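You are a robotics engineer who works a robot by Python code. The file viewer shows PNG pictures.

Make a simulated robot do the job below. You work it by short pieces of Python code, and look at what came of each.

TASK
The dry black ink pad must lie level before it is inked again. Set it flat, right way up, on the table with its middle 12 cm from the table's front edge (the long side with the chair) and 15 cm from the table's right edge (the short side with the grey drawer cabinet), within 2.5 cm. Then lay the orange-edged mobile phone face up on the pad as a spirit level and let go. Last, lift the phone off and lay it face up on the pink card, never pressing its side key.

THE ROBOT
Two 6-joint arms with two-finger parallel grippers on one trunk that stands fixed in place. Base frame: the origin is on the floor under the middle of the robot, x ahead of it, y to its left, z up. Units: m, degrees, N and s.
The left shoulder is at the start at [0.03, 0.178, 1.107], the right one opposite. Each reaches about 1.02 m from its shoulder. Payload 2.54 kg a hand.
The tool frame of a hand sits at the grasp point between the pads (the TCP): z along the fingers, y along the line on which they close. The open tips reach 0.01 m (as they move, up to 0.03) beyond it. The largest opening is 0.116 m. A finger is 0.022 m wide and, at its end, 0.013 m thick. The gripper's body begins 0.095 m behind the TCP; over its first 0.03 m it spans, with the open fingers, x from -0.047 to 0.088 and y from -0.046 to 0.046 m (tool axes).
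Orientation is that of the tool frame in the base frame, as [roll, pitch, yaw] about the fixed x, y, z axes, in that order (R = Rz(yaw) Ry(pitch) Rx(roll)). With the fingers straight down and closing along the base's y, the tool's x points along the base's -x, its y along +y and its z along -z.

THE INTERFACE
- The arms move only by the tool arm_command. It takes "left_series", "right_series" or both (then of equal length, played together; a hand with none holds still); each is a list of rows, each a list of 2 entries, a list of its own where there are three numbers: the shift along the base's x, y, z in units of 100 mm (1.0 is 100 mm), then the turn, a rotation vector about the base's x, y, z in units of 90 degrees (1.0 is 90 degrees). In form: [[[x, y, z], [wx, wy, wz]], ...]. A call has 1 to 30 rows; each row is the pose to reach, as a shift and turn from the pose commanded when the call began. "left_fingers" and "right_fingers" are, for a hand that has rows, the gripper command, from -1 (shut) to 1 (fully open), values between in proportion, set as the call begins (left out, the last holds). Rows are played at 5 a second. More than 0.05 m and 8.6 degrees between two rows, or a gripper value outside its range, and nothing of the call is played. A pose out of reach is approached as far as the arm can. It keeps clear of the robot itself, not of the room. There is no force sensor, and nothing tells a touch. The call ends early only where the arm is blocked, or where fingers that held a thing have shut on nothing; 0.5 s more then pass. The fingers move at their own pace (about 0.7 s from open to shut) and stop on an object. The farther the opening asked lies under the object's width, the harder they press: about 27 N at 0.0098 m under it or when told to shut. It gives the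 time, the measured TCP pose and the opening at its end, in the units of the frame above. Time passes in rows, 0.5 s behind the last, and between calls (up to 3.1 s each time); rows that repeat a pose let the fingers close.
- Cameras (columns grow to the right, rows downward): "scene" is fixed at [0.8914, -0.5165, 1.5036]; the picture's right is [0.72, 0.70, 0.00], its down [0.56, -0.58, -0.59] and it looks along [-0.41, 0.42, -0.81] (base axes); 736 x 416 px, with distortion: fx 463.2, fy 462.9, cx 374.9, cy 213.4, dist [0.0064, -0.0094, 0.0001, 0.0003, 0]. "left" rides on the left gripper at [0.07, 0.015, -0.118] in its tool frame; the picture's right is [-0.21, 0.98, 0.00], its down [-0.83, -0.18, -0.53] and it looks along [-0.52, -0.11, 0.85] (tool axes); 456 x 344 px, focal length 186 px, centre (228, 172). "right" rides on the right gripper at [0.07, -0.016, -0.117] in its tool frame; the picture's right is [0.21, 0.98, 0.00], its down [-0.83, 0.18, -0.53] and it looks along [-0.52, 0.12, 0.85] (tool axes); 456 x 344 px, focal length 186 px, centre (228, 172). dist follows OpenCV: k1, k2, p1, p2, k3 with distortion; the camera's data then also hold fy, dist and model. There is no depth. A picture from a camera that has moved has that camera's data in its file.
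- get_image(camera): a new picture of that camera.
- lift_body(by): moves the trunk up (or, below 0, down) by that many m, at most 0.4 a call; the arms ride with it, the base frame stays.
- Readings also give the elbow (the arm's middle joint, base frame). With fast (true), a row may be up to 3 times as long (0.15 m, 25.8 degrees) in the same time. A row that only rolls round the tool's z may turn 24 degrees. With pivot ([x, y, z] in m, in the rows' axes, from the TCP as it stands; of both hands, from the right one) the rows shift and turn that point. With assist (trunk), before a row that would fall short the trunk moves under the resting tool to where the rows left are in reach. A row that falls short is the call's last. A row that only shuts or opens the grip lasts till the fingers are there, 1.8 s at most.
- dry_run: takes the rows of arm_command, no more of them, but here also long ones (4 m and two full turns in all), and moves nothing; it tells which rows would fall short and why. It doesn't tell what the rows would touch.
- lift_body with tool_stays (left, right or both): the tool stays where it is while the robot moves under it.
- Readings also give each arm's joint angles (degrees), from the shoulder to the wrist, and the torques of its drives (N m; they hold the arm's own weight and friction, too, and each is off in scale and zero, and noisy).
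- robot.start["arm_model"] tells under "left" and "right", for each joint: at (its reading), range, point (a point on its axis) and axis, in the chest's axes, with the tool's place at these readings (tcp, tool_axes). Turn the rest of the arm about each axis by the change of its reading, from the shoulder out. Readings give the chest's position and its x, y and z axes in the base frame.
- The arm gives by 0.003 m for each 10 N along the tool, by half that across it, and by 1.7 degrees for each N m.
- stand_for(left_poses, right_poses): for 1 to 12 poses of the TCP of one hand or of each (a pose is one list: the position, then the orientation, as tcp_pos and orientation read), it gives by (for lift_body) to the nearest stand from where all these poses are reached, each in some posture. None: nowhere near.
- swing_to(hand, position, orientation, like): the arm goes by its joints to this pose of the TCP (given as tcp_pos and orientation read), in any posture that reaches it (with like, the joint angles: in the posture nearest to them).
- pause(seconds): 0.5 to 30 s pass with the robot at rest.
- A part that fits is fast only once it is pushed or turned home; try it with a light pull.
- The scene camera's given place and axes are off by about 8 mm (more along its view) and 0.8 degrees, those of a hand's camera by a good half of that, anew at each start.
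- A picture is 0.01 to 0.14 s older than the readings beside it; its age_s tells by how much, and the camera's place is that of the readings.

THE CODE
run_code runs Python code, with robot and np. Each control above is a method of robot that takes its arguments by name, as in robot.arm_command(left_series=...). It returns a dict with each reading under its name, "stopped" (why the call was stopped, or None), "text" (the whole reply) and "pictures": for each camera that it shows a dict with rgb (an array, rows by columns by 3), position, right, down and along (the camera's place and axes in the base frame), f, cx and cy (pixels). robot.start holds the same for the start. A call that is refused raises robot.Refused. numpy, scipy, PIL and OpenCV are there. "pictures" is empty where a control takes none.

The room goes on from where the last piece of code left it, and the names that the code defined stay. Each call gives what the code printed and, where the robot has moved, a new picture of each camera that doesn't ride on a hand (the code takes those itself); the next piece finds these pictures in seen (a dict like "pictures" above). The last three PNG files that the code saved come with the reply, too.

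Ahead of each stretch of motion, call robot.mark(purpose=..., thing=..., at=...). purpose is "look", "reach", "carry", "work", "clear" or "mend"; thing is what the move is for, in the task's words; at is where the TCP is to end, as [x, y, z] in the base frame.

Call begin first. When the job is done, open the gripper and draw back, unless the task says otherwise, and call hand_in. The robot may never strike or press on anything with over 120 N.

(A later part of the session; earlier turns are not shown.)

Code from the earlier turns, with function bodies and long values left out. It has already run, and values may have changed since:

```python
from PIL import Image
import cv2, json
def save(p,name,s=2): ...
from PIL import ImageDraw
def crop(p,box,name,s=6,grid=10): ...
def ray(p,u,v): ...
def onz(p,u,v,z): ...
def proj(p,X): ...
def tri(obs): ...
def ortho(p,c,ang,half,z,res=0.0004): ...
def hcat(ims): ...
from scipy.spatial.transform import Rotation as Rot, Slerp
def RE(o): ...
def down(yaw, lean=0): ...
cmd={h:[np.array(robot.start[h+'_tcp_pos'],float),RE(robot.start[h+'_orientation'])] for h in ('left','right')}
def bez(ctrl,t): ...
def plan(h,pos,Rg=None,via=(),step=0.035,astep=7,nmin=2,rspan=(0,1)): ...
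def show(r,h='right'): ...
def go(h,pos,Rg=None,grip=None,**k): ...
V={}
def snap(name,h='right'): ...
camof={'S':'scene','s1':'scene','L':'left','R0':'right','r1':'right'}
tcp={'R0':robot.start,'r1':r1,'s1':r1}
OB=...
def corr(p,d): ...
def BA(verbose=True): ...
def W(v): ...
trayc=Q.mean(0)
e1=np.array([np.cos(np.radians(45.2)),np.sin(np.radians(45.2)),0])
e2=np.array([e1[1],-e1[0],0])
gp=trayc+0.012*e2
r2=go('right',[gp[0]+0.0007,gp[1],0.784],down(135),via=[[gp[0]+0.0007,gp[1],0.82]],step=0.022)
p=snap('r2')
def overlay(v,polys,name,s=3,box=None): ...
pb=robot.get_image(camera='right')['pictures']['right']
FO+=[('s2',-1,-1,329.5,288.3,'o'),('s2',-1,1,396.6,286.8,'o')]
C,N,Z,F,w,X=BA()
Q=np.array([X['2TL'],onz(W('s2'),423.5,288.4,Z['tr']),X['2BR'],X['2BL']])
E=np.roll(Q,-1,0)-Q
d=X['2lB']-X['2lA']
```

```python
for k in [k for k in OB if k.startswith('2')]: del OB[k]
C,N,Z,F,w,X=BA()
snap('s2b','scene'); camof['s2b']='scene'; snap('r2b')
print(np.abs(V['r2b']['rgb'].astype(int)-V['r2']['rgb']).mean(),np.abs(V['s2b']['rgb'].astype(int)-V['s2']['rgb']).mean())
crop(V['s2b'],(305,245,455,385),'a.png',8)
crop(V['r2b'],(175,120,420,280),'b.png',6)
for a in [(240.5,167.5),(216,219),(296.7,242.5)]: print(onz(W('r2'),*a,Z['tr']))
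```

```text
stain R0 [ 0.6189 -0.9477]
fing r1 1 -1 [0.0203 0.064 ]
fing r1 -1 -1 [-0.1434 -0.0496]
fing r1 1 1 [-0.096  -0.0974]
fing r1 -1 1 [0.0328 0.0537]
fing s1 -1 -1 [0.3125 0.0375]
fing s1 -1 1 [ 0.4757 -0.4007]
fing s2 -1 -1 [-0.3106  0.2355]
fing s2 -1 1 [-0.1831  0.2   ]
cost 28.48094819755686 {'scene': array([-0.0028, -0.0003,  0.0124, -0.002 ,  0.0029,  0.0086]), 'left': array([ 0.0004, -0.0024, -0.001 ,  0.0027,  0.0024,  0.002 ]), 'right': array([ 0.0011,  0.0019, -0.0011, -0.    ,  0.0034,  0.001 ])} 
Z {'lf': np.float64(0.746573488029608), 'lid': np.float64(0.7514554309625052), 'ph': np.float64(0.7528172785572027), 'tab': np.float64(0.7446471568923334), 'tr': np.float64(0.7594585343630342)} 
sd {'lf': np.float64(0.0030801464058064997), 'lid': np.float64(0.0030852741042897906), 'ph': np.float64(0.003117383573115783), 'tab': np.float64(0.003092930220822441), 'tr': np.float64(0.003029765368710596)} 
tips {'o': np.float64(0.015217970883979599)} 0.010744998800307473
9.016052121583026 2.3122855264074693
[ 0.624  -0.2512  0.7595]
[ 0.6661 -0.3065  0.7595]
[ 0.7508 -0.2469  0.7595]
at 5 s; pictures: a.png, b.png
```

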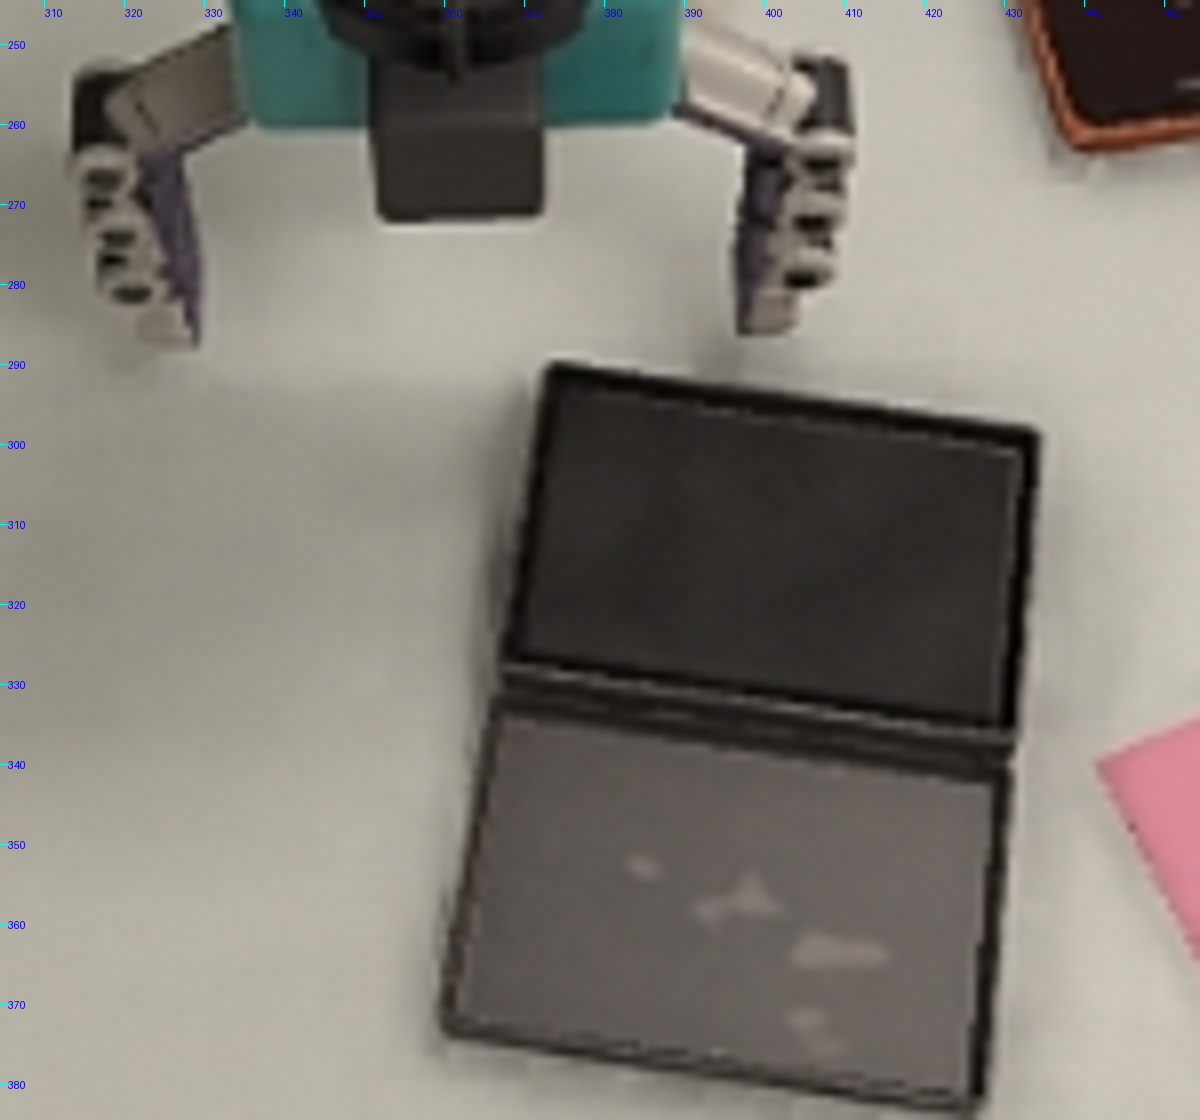

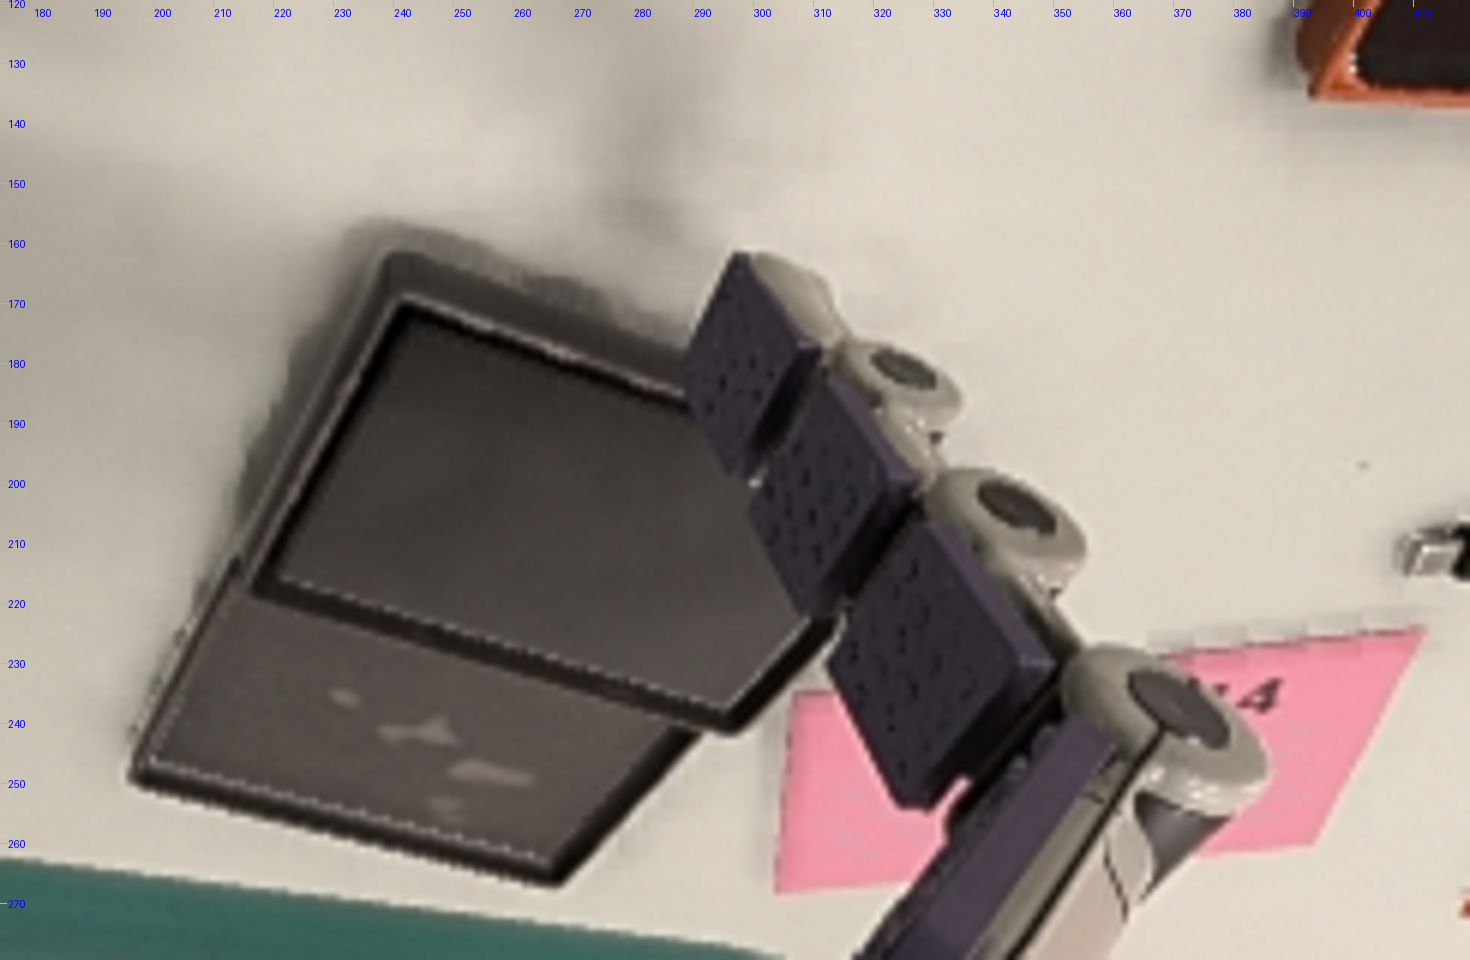

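```python
OB.update({'2TL':('tr',{'s2b':(372.7,289.4),'r2':(240.5,167.5)}),
'2BL':('tr',{'s2b':(366.8,328),'r2':(215.6,219)}),
'2BR':('tr',{'s2b':(431.6,336.8),'r2':(296.7,242.5)}),
'2lA':('lid',{'s2b':(359.3,373.2),'r2':(196.0,250.3)}),
'2lB':('lid',{'s2b':(427.3,383),'r2':(268,267.7)}),
'2s1':('lf',{'s2b':(384.8,352.7),'r2':(231.8,235.3)}),
'2s2':('lf',{'s2b':(409.2,363.3),'r2':(256.3,248.1)}),
})
del OB['stain']
C,N,Z,F,w,X=BA()
Q=np.array([X['2TL'],onz(W('s2b'),434.7,297.8,Z['tr']),X['2BR'],X['2BL']]); E=np.roll(Q,-1,0)-Q
A=np.degrees(np.arctan2(E[:,1],E[:,0])); print(Q.mean(0),np.linalg.norm(E,axis=1),A)
yaw=np.mean(A%90); assert 30<yaw<40 and abs(np.linalg.norm(E[0])-0.108)<0.002
def dirv(a): return np.array([np.cos(np.radians(a)),np.sin(np.radians(a)),0])
trayc=Q.mean(0); gp=trayc+0.012*dirv(yaw-90)
robot.mark(purpose='mend',thing='black ink pad',at=[gp[0],gp[1],0.782])
t=np.array([gp[0]+0.001,gp[1],0.782])
r3=go('right',t,down(yaw+90-0.3),via=[(t+cmd['right'][0])/2+[0,0,0.02]],step=0.025)
p=snap('r3'); tcp['r3']=r3; camof['r3']='right'
overlay('r3',[Q],'a.png',6,(120,60,340,230))
print('lateral',(np.array(r3['right_tcp_pos'])-trayc)@dirv(yaw))
```

```text
fing r1 1 -1 [0.1658 0.0749]
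fing r1 -1 -1 [0.0039 0.0641]
fing r1 1 1 [-0.162  -0.1546]
fing r1 -1 1 [-0.0696  0.0976]
fing s1 -1 -1 [ 0.255  -0.0773]
fing s1 -1 1 [ 0.3586 -0.5222]
fing s2 -1 -1 [-0.3681  0.1473]
fing s2 -1 1 [-0.2893  0.1051]
cost 28.60313507830044 {'scene': array([-0.0026,  0.0008,  0.0118, -0.001 ,  0.0029,  0.0087]), 'left': array([ 0.0005, -0.0026, -0.0016,  0.0025,  0.0034,  0.0027]), 'right': array([ 0.0012,  0.0017, -0.0011, -0.0002,  0.0028,  0.0011])} 
Z {'lf': np.float64(0.7457174881620748), 'lid': np.float64(0.7506952147905113), 'ph': np.float64(0.7522150655045657), 'tab': np.float64(0.7440862672920154), 'tr': np.float64(0.7586716468440291)} 
sd {'lf': np.float64(0.0030744801292739207), 'lid': np.float64(0.0030780799471970643), 'ph': np.float64(0.003136636498796141), 'tab': np.float64(0.0031164695530141316), 'tr': np.float64(0.003030687375023702)} 
tips {'o': np.float64(0.0155183051276417)} 0.010814343502610409
[ 0.6897 -0.2485  0.7587] [0.1086 0.0711 0.106  0.0708] [  35.4318  -55.3629 -144.713   126.718 ]
6 rows
t 6.9 stopped None pos [0.6951, -0.2587, 0.7844] ori [179.9, 0.0, 125.1] open 0.1163 
 q [6.8, 66.1, 0.0, 131.8, 0.0, 89.7, 48.0] tau [0.05, -27.91, -0.46, -11.48, -0.07, -0.08, 0.25] chest [0.0038, -0.0006, 1.1049] cmd [ 0.6977 -0.2583  0.782 ]
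lateral -0.0015470404134077904
at 7 s; pictures: scene, a.png
```

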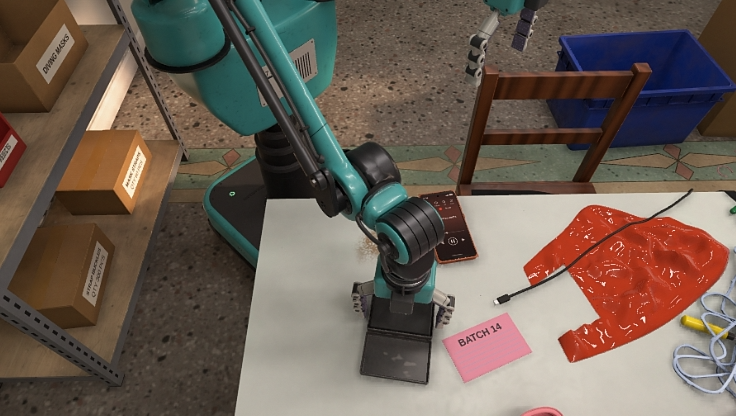

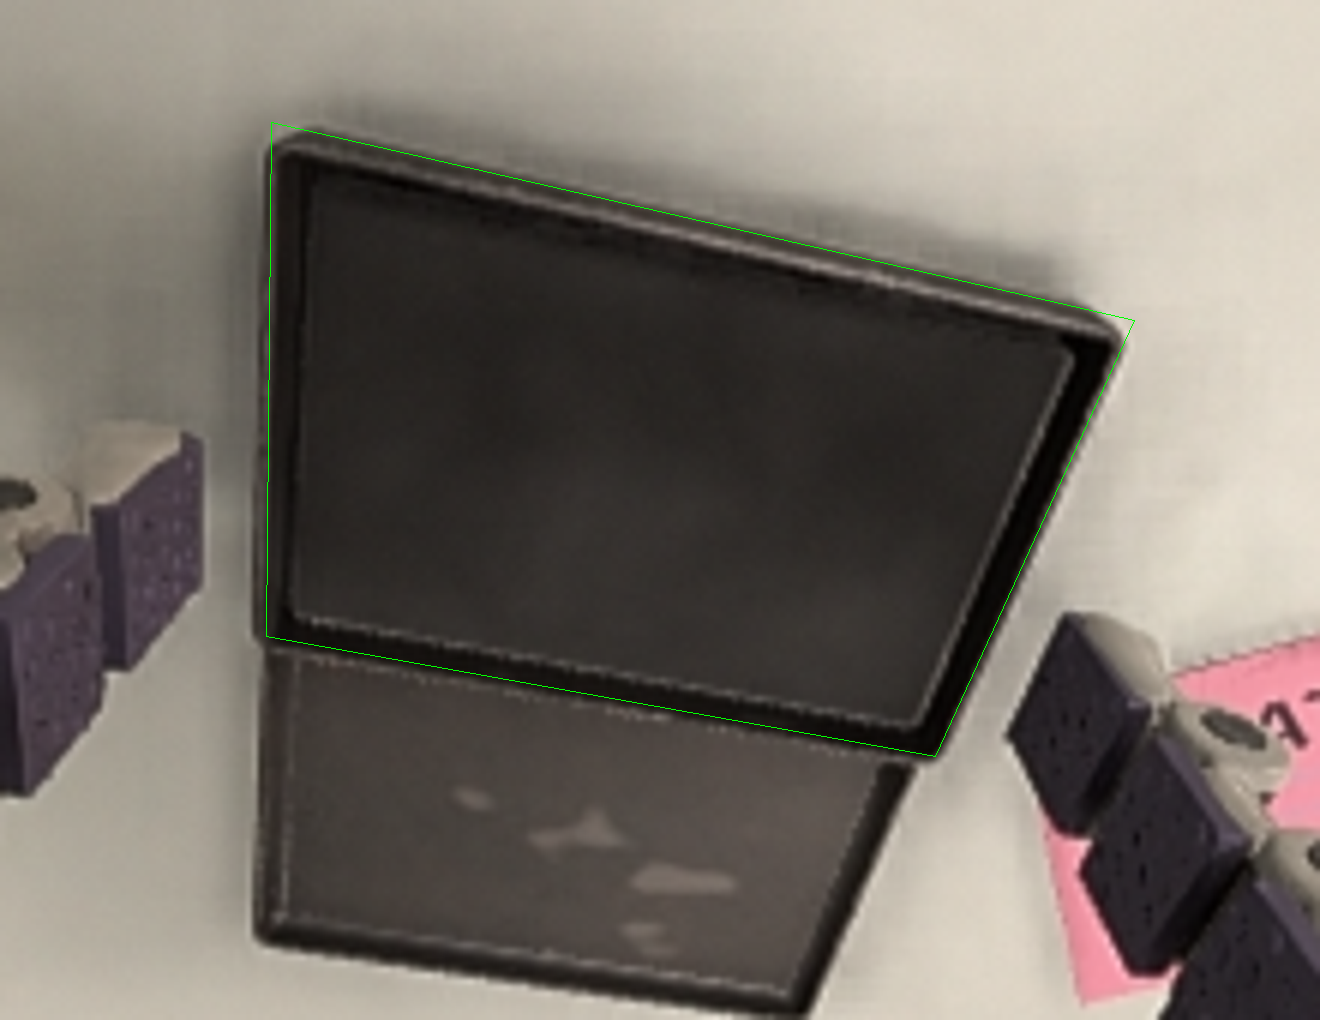

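```python
def G(op): return float(np.clip(op/0.1163*2-1,-1,1))
def grip(h,op):
    r=robot.arm_command(**{h+'_series':[[[0,0,0],[0,0,0]]],h+'_fingers':G(op)}); show(r,h); return r
pb=snap('r3b')
a=cv2.cvtColor(pb['rgb'],cv2.COLOR_RGB2GRAY)[70:230,155:300]<110; b=cv2.cvtColor(V['r3']['rgb'],cv2.COLOR_RGB2GRAY)[70:230,155:300]<110
print((a!=b).mean()); assert (a!=b).mean()<0.02
t=cmd['right'][0]+0.0005*dirv(yaw); t[2]=0.7662
robot.mark(purpose='reach',thing='black ink pad',at=t.tolist())
r=go('right',t,step=0.012)
r4=grip('right',0.095)
p=snap('r4'); tcp['r4']=r4; camof['r4']='right'
crop(p,(120,60,340,230),'a.png',6)
snap('s4','scene'); camof['s4']='scene'; crop(V['s4'],(330,270,480,400),'b.png',7)
```

```text
0.010086206896551724
2 rows
t 7.8 stopped None pos [0.6964, -0.2583, 0.7668] ori [-179.9, 0.1, 125.3] open 0.1163 
 q [6.8, 68.2, 0.0, 132.8, -0.1, 89.8, 48.0] tau [-0.22, -28.19, -0.45, -10.58, 0.02, -0.19, 0.26] chest [0.0039, -0.0006, 1.1049] cmd [ 0.6981 -0.258   0.7662]
t 8.6 stopped None pos [0.6965, -0.2581, 0.7672] ori [-180.0, 0.1, 125.3] open 0.1096 
 q [6.8, 68.1, 0.0, 132.8, 0.0, 89.8, 48.0] tau [-0.18, -28.5, -0.46, -10.59, 0.21, -0.19, 0.21] chest [0.0037, -0.0006, 1.1049] cmd [ 0.6981 -0.258   0.7662]
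at 9 s; pictures: scene, a.png, b.png
```

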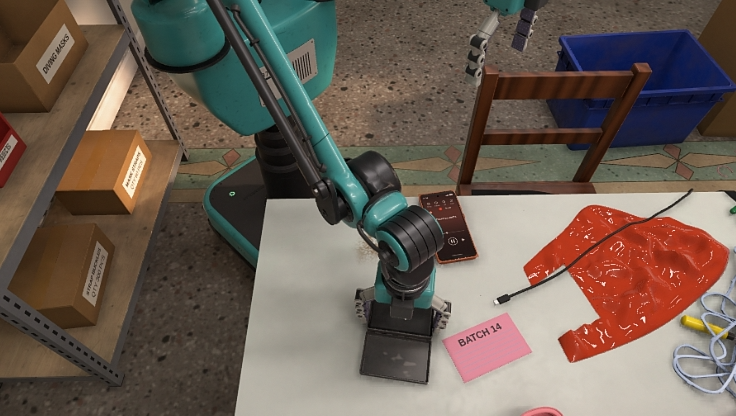

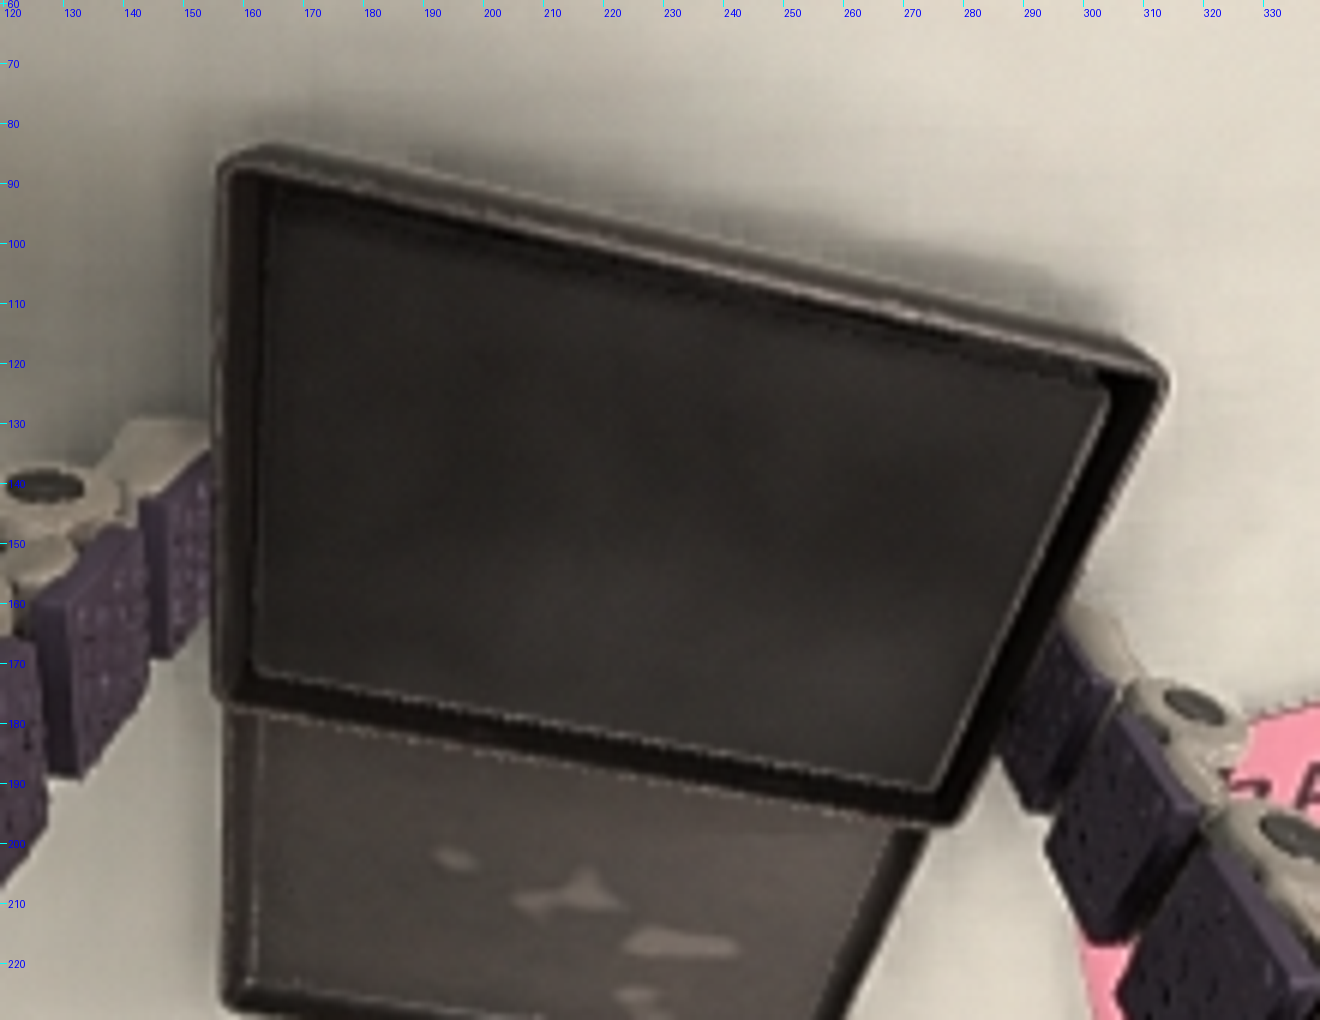

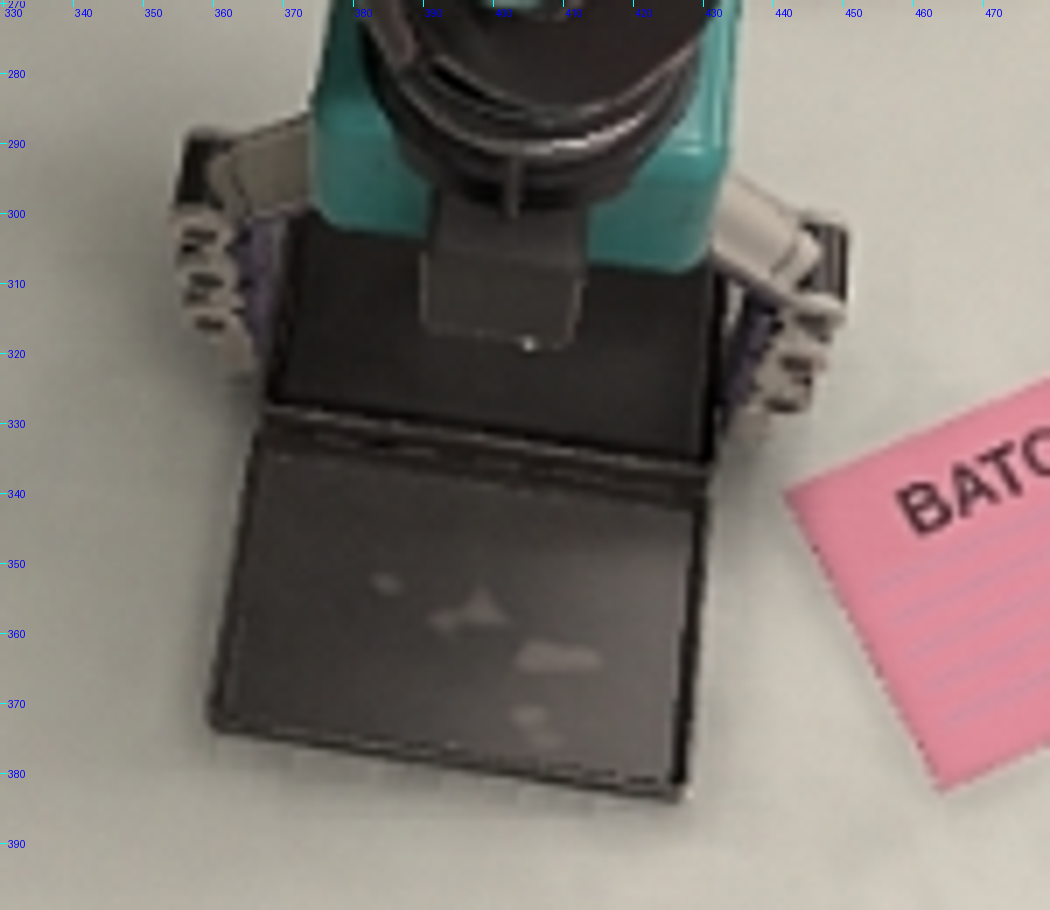

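```python
from scipy.ndimage import map_coordinates
def edge(v,a,b,z,n=30,hw=0.012,ch=None,sign=0):
    p=W(v); g=p['rgb'].astype(float); g=g.mean(2) if ch is None else g@np.array(ch)
    a=np.r_[a[:2],z]; b=np.r_[b[:2],z]; d=(b-a)/np.linalg.norm(b-a); nn=np.array([d[1],-d[0],0]); out=[]
    s=np.linspace(-hw,hw,121)
    for t in np.linspace(0,1,n):
        P=a+(b-a)*t+s[:,None]*nn; uv=proj(p,P)
        if uv.min()<1 or uv[:,0].max()>g.shape[1]-2 or uv[:,1].max()>g.shape[0]-2: continue
        I=map_coordinates(g,[uv[:,1],uv[:,0]],order=3); D=np.gradient(I); D=np.abs(D) if sign==0 else np.maximum(sign*D,0)
        k=D.argmax(); out.append(P[k])
    out=np.array(out); u=(out-a)@d; o=(out-a)@nn
    from scipy.stats import theilslopes
    m,c=theilslopes(o,u)[:2]; c=np.median(o-m*u)
    dd=d+m*nn; return a+c*nn,dd/np.linalg.norm(dd),np.median(np.abs(o-m*u-c))
def inter(l1,l2):
    t=np.linalg.solve(np.array([l1[1][:2],-l2[1][:2]]).T,(l2[0]-l1[0])[:2]); return l1[0]+t[0]*l1[1]
def az(d): return np.degrees(np.arctan2(d[1],d[0]))
c0=X['corner']; print(c0)
for v,l1,l2 in [('S',0.3,0.4),('R0',0.13,0.25)]:
    f=edge(v,c0+0.02*dirv(45),c0+l1*dirv(45),Z['tab']); s=edge(v,c0+0.02*dirv(-45),c0+l2*dirv(-45),Z['tab'])
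    print(v,inter(f,s),az(f[1]),az(s[1]),f[2],s[2])
f=edge('L',c0+0.05*dirv(45),c0+0.3*dirv(45),Z['tab']); s=edge('r1',c0+0.17*dirv(-45),c0+0.35*dirv(-45),Z['tab']); print(inter(f,s),az(f[1]),az(s[1]))
def rect(v,c,yaw,l,wd,z,hw=0.004,frac=0.8,**k):
    a,b=dirv(yaw)*l/2,dirv(yaw-90)*wd/2; c=np.r_[c[:2],z]; P=[c-a-b,c+a-b,c+a+b,c-a+b]; Ls=[]
    for i in range(4):
        m=(P[i]+P[(i+1)%4])/2; h=(P[(i+1)%4]-P[i])/2*frac; Ls.append(edge(v,m-h,m+h,z,hw=hw,**k))
    Q=np.array([inter(Ls[i-1],Ls[i]) for i in range(4)]); E=np.roll(Q,-1,0)-Q
    print(v,'centre',Q.mean(0),'sides',np.linalg.norm(E,axis=1),[round(az(e),1) for e in E]); return Q
Q4=rect('r4',trayc,yaw,0.109,0.07,Z['tr'],sign=-1)
print('lid end from tray centre',((X['2lA']+X['2lB'])/2-trayc)@dirv(yaw-90))
```

```text
[ 0.3188 -0.2472  0.7441]
S [ 0.3192 -0.2485  0.7441] 44.89210547780342 -45.033635170344304 0.00029090909090907194 0.00027692307692306405
R0 [ 0.3187 -0.2474  0.7441] 45.00000000000006 -45.00000000000007 5.323977733909316e-17 7.457955693984664e-17
[ 0.3186 -0.2457  0.7441] 45.113179776667586 -45.16053847899984
r4 centre [ 0.6896 -0.2493  0.7587] sides [0.1092 0.0694 0.109  0.0691] [np.float64(35.3), np.float64(-54.8), np.float64(-144.8), np.float64(125.3)]
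lid end from tray centre 0.10790711597646967
at 9 s; pictures: none, as the robot has not moved
```

```python
corner=np.array([0.3189,-0.2472,0]); goal=corner+0.15*dirv(45)+0.12*dirv(-45)
tc=goal-0.016*dirv(-45)
off=np.array(r4['right_tcp_pos'])-Q4.mean(0); off[2]=0
dR=Rot.from_euler('z',45-35.25,degrees=True)
pl=tc+dR.apply(off); pl[2]=0.7672; print(goal,tc,pl)
robot.mark(purpose='carry',thing='black ink pad',at=pl.tolist())
p0=cmd['right'][0]
r5=go('right',pl+[0,0,0.012],dR*cmd['right'][1],via=[p0+[0,0,0.06],pl+[0,0,0.06]],step=0.028)
p=snap('r5'); tcp['r5']=r5; camof['r5']='right'
save(p,'a.png',3); crop(p,(120,60,340,230),'b.png',6)
```

```text
[ 0.5098 -0.226   0.    ] [ 0.4985 -0.2147  0.    ] [ 0.5068 -0.2221  0.7672]
12 rows
t 11.5 stopped None pos [0.5061, -0.2217, 0.7795] ori [180.0, 0.3, 134.8] open 0.1096 
 q [5.2, 49.1, 0.0, 161.2, 0.0, 89.6, 40.0] tau [-0.65, -20.23, -0.58, -6.11, -0.07, -0.24, 0.25] chest [0.0034, -0.0006, 1.1049] cmd [ 0.5068 -0.2221  0.7792]
at 11 s; pictures: scene, a.png, b.png
```

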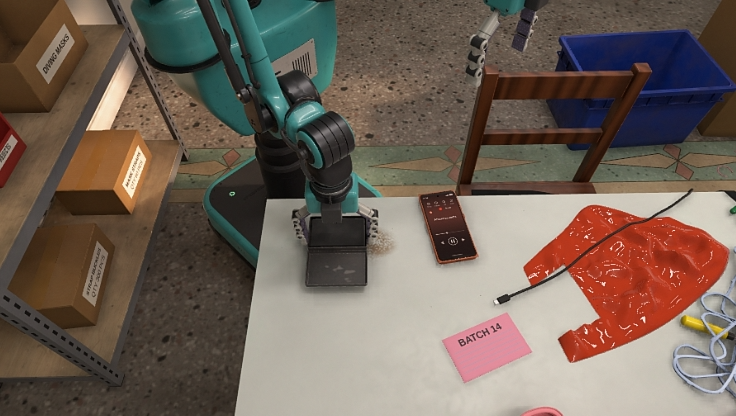

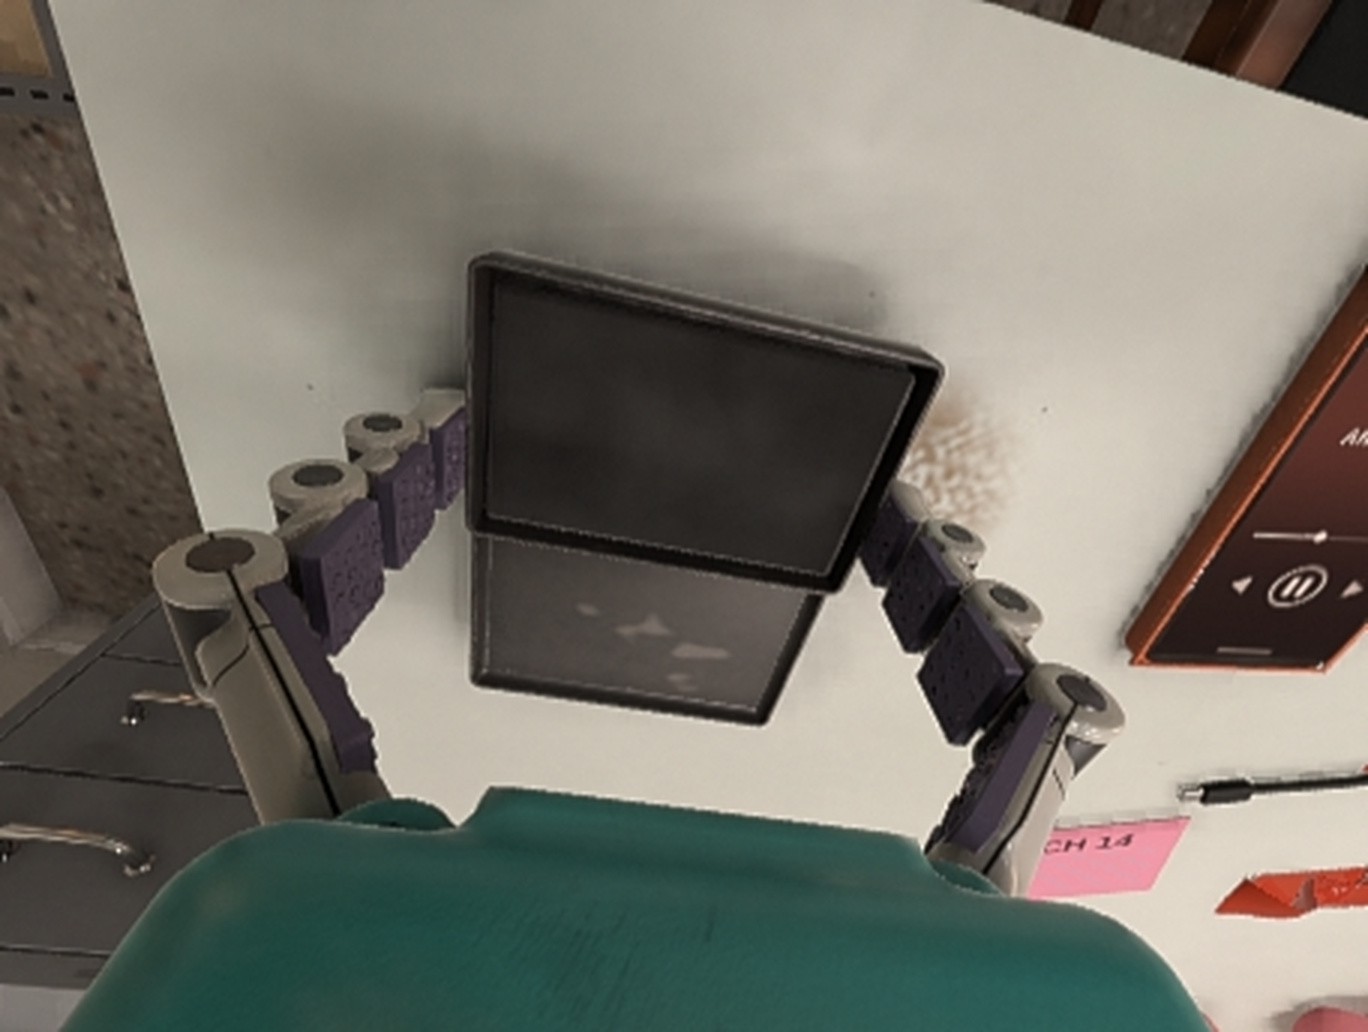

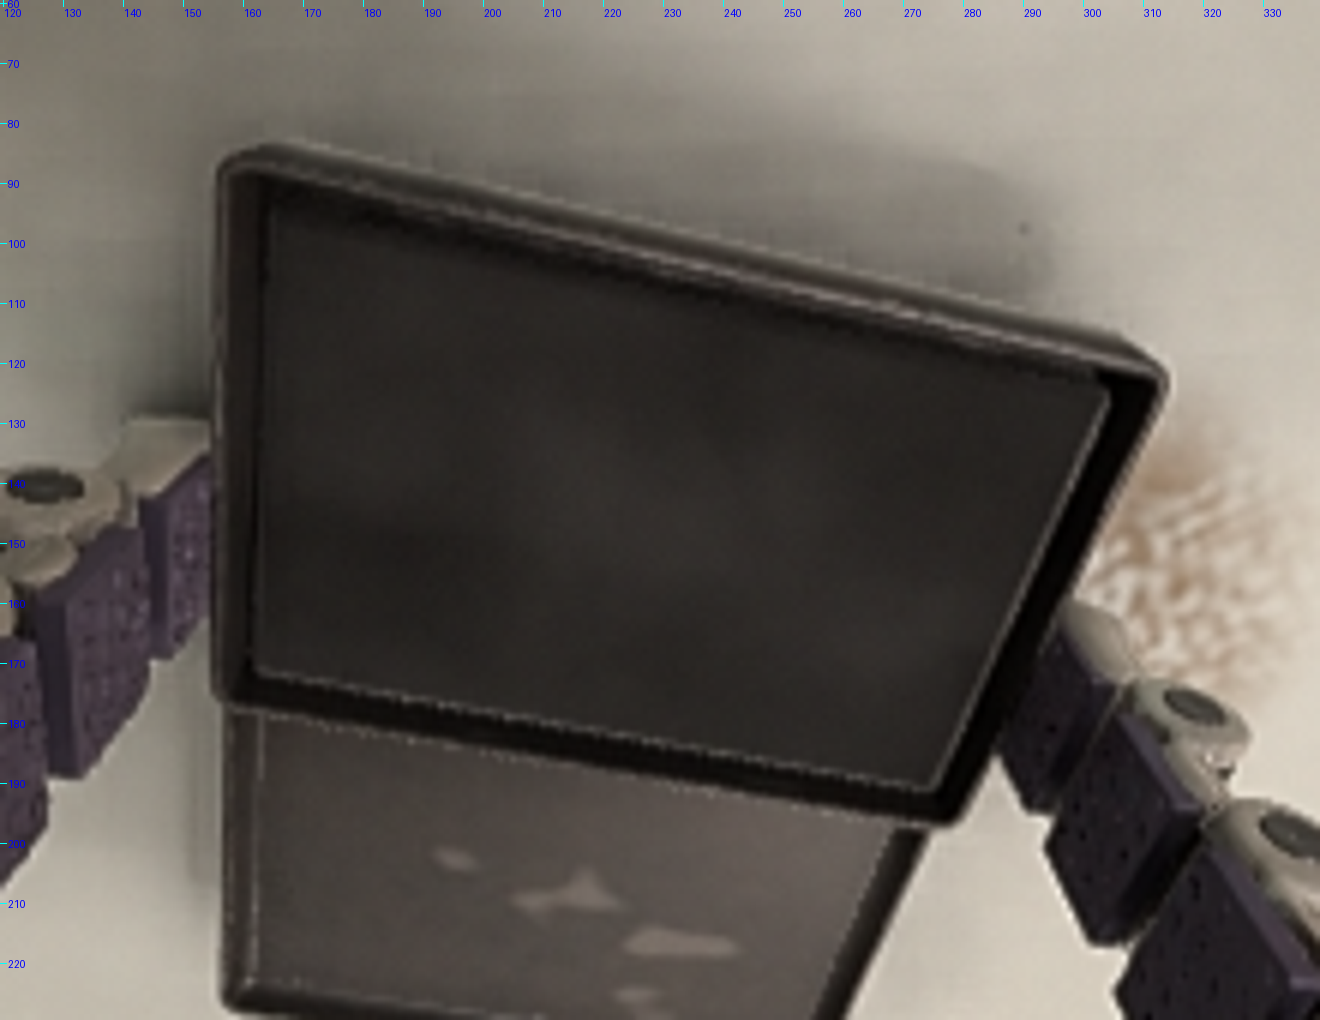

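```python
def tabledist(v,c):
    f=edge(v,corner+0.16*dirv(45),corner+0.30*dirv(45),Z['tab']); s=edge(v,corner+0.06*dirv(-45),corner+0.16*dirv(-45),Z['tab'])
    df=(c-f[0])@np.array([f[1][1],-f[1][0],0]); ds=(c-s[0])@np.array([-s[1][1],s[1][0],0])
    print(v,'tray middle from front %.4f (with lid %.4f), from right %.4f'%(df,df+0.0365,ds),az(f[1]),az(s[1])); return df,ds
Q5=rect('r5',tc,45,0.109,0.07,Z['tr']+0.0123,sign=-1)
df,ds=tabledist('r5',Q5.mean(0)); assert abs(df-0.104)<0.006 and abs(ds-0.15)<0.006
t=cmd['right'][0]+(0.104-df)*dirv(-45)+(0.15-ds)*dirv(45); t[2]=0.7662
robot.mark(purpose='carry',thing='black ink pad',at=t.tolist())
r=go('right',t,step=0.007)
robot.mark(purpose='clear',thing='black ink pad',at=t.tolist())
r6=grip('right',0.1163)
p=snap('r6'); tcp['r6']=r6; camof['r6']='right'
Q6=rect('r6',tc,45,0.109,0.07,Z['tr'],sign=-1); tabledist('r6',Q6.mean(0))
save(p,'a.png',3)
snap('s6','scene'); camof['s6']='scene'; snap('l6','left'); camof['l6']='left'
ph0=np.array([0.629,-0.048,Z['ph']])
Qs=rect('s6',ph0,55,0.076,0.16,Z['ph'],hw=0.006,sign=-1,ch=[0,0,1]); Ql=rect('l6',ph0,55,0.076,0.16,Z['ph'],hw=0.006,sign=-1,ch=[0,0,1])
hcat([ortho(W(v),ph0,55,(0.055,0.09),Z['ph'],0.0002) for v in ('s6','l6','r6')]).save('b.png')
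```

```text
r5 centre [ 0.4975 -0.2147  0.771 ] sides [0.1083 0.0696 0.1089 0.0696] [np.float64(44.8), np.float64(-44.9), np.float64(-135.2), np.float64(134.6)]
r5 tray middle from front 0.0996 (with lid 0.1361), from right 0.1475 46.18667144016661 -45.00000000000005
2 rows
t 12.3 stopped None pos [0.5099, -0.2229, 0.7684] ori [179.8, 0.3, 135.0] open 0.1096 
 q [5.3, 51.5, 0.0, 161.9, -0.1, 89.6, 39.8] tau [-0.54, -20.87, -0.5, -6.07, 0.0, -0.26, 0.33] chest [0.0033, -0.0005, 1.1049] cmd [ 0.5117 -0.2235  0.7662]
t 12.9 stopped None pos [0.5109, -0.2234, 0.7689] ori [180.0, 0.2, 134.9] open 0.1158 
 q [5.3, 51.6, 0.0, 161.9, 0.0, 89.6, 39.9] tau [-0.5, -21.14, -0.52, -6.27, -0.01, -0.14, 0.31] chest [0.0033, -0.0005, 1.1049] cmd [ 0.5117 -0.2235  0.7662]
r6 centre [ 0.5014 -0.2153  0.7587] sides [0.108  0.0723 0.1077 0.0723] [np.float64(44.8), np.float64(-45.1), np.float64(-135.2), np.float64(135.1)]
Traceback (most recent call last):
  File "code16", line 14, in <module>
    Q6=rect('r6',tc,45,0.109,0.07,Z['tr'],sign=-1); tabledist('r6',Q6.mean(0))
                                                    ~~~~~~~~~^^^^^^^^^^^^^^^^^
  File "code16", line 3, in tabledist
    f=edge(v,corner+0.16*dirv(45),corner+0.30*dirv(45),Z['tab']); s=edge(v,corner+0.06*dirv(-45),corner+0.16*dirv(-45),Z['tab'])
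  File "code14", line 12, in edge
    out=np.array(out); u=(out-a)@d; o=(out-a)@nn
                          ~~~^~
ValueError: operands could not be broadcast together with shapes (0,) (3,)
at 13 s; pictures: scene
```

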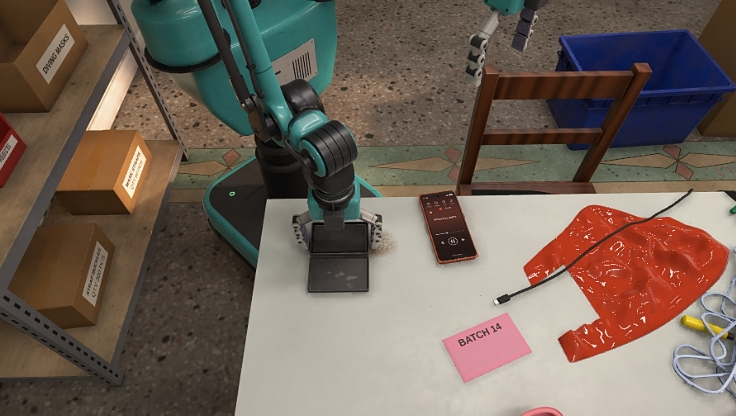

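```python
p=snap('r6'); save(p,'a.png',3)
snap('s6','scene'); camof['s6']='scene'; snap('l6','left'); camof['l6']='left'
def tabledist(v,c,fr=(0.21,0.29),sr=(0.06,0.16),hw=0.005):
    f=edge(v,corner+fr[0]*dirv(45),corner+fr[1]*dirv(45),Z['tab'],hw=hw); s=edge(v,corner+sr[0]*dirv(-45),corner+sr[1]*dirv(-45),Z['tab'],hw=hw)
    df=(c-f[0])@np.array([f[1][1],-f[1][0],0]); ds=(c-s[0])@np.array([-s[1][1],s[1][0],0])
    print(v,'tray middle from front %.4f (with lid %.4f), from right %.4f'%(df,df+0.0365,ds),az(f[1]),az(s[1])); return df,ds
Q6=rect('r6',tc+0.003*dirv(-45)+0.002*dirv(45),45,0.109,0.069,Z['tr'],sign=-1,hw=0.002); tabledist('r6',Q6.mean(0)); tabledist('r5',Q5.mean(0))
ph0=np.array([0.629,-0.048,Z['ph']])
Qs=rect('s6',ph0,55,0.076,0.16,Z['ph'],hw=0.006,sign=-1,ch=[0,0,1]); Ql=rect('l6',ph0,55,0.076,0.16,Z['ph'],hw=0.006,sign=-1,ch=[0,0,1])
hcat([ortho(W(v),ph0,55,(0.055,0.09),Z['ph'],0.0002) for v in ('s6','l6','r6')]).save('b.png')
hcat([ortho(W(v),goal,45,(0.17,0.14),Z['lid'],0.0004) for v in ('s6','l6')]).save('c.png')
def dry(h,poses):
    p0,R0=cmd[h]; rows=[[((np.array(p)-p0)*10).tolist(),((R_*R0.inv()).as_rotvec(degrees=True)/90).tolist()] for p,R_ in poses]
    r=robot.dry_run(**{h+'_series':rows}); print(r['text']); return r
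g=ph0+0.015*dirv(-35)
dry('right',[(cmd['right'][0]+[0,0,0.05],down(135)),([g[0],g[1],0.83],down(145)),([g[0],g[1],0.77],down(145)),([g[0],g[1],0.83],down(145)),([0.49,-0.226,0.83],down(45)),([0.49,-0.226,0.785],down(45))]);
```

```text
r6 centre [ 0.5025 -0.2164  0.7587] sides [0.108  0.0692 0.1075 0.0692] [np.float64(44.8), np.float64(-45.1), np.float64(-135.2), np.float64(135.3)]
r6 tray middle from front 0.1101 (with lid 0.1466), from right 0.1500 43.26971618555508 -45.000000000000014
r5 tray middle from front 0.1018 (with lid 0.1383), from right 0.1474 45.13313899160537 -45.06293852036193
s6 centre [ 0.63   -0.0486  0.7522] sides [0.0739 0.1643 0.0733 0.1654] [np.float64(54.4), np.float64(-35.9), np.float64(-124.8), np.float64(144.4)]
l6 centre [ 0.6282 -0.0465  0.7522] sides [0.0751 0.1602 0.0732 0.16  ] [np.float64(54.2), np.float64(-36.4), np.float64(-125.9), np.float64(144.3)]
every row is in reach
at 13 s; pictures: scene, a.png, b.png, c.png
```

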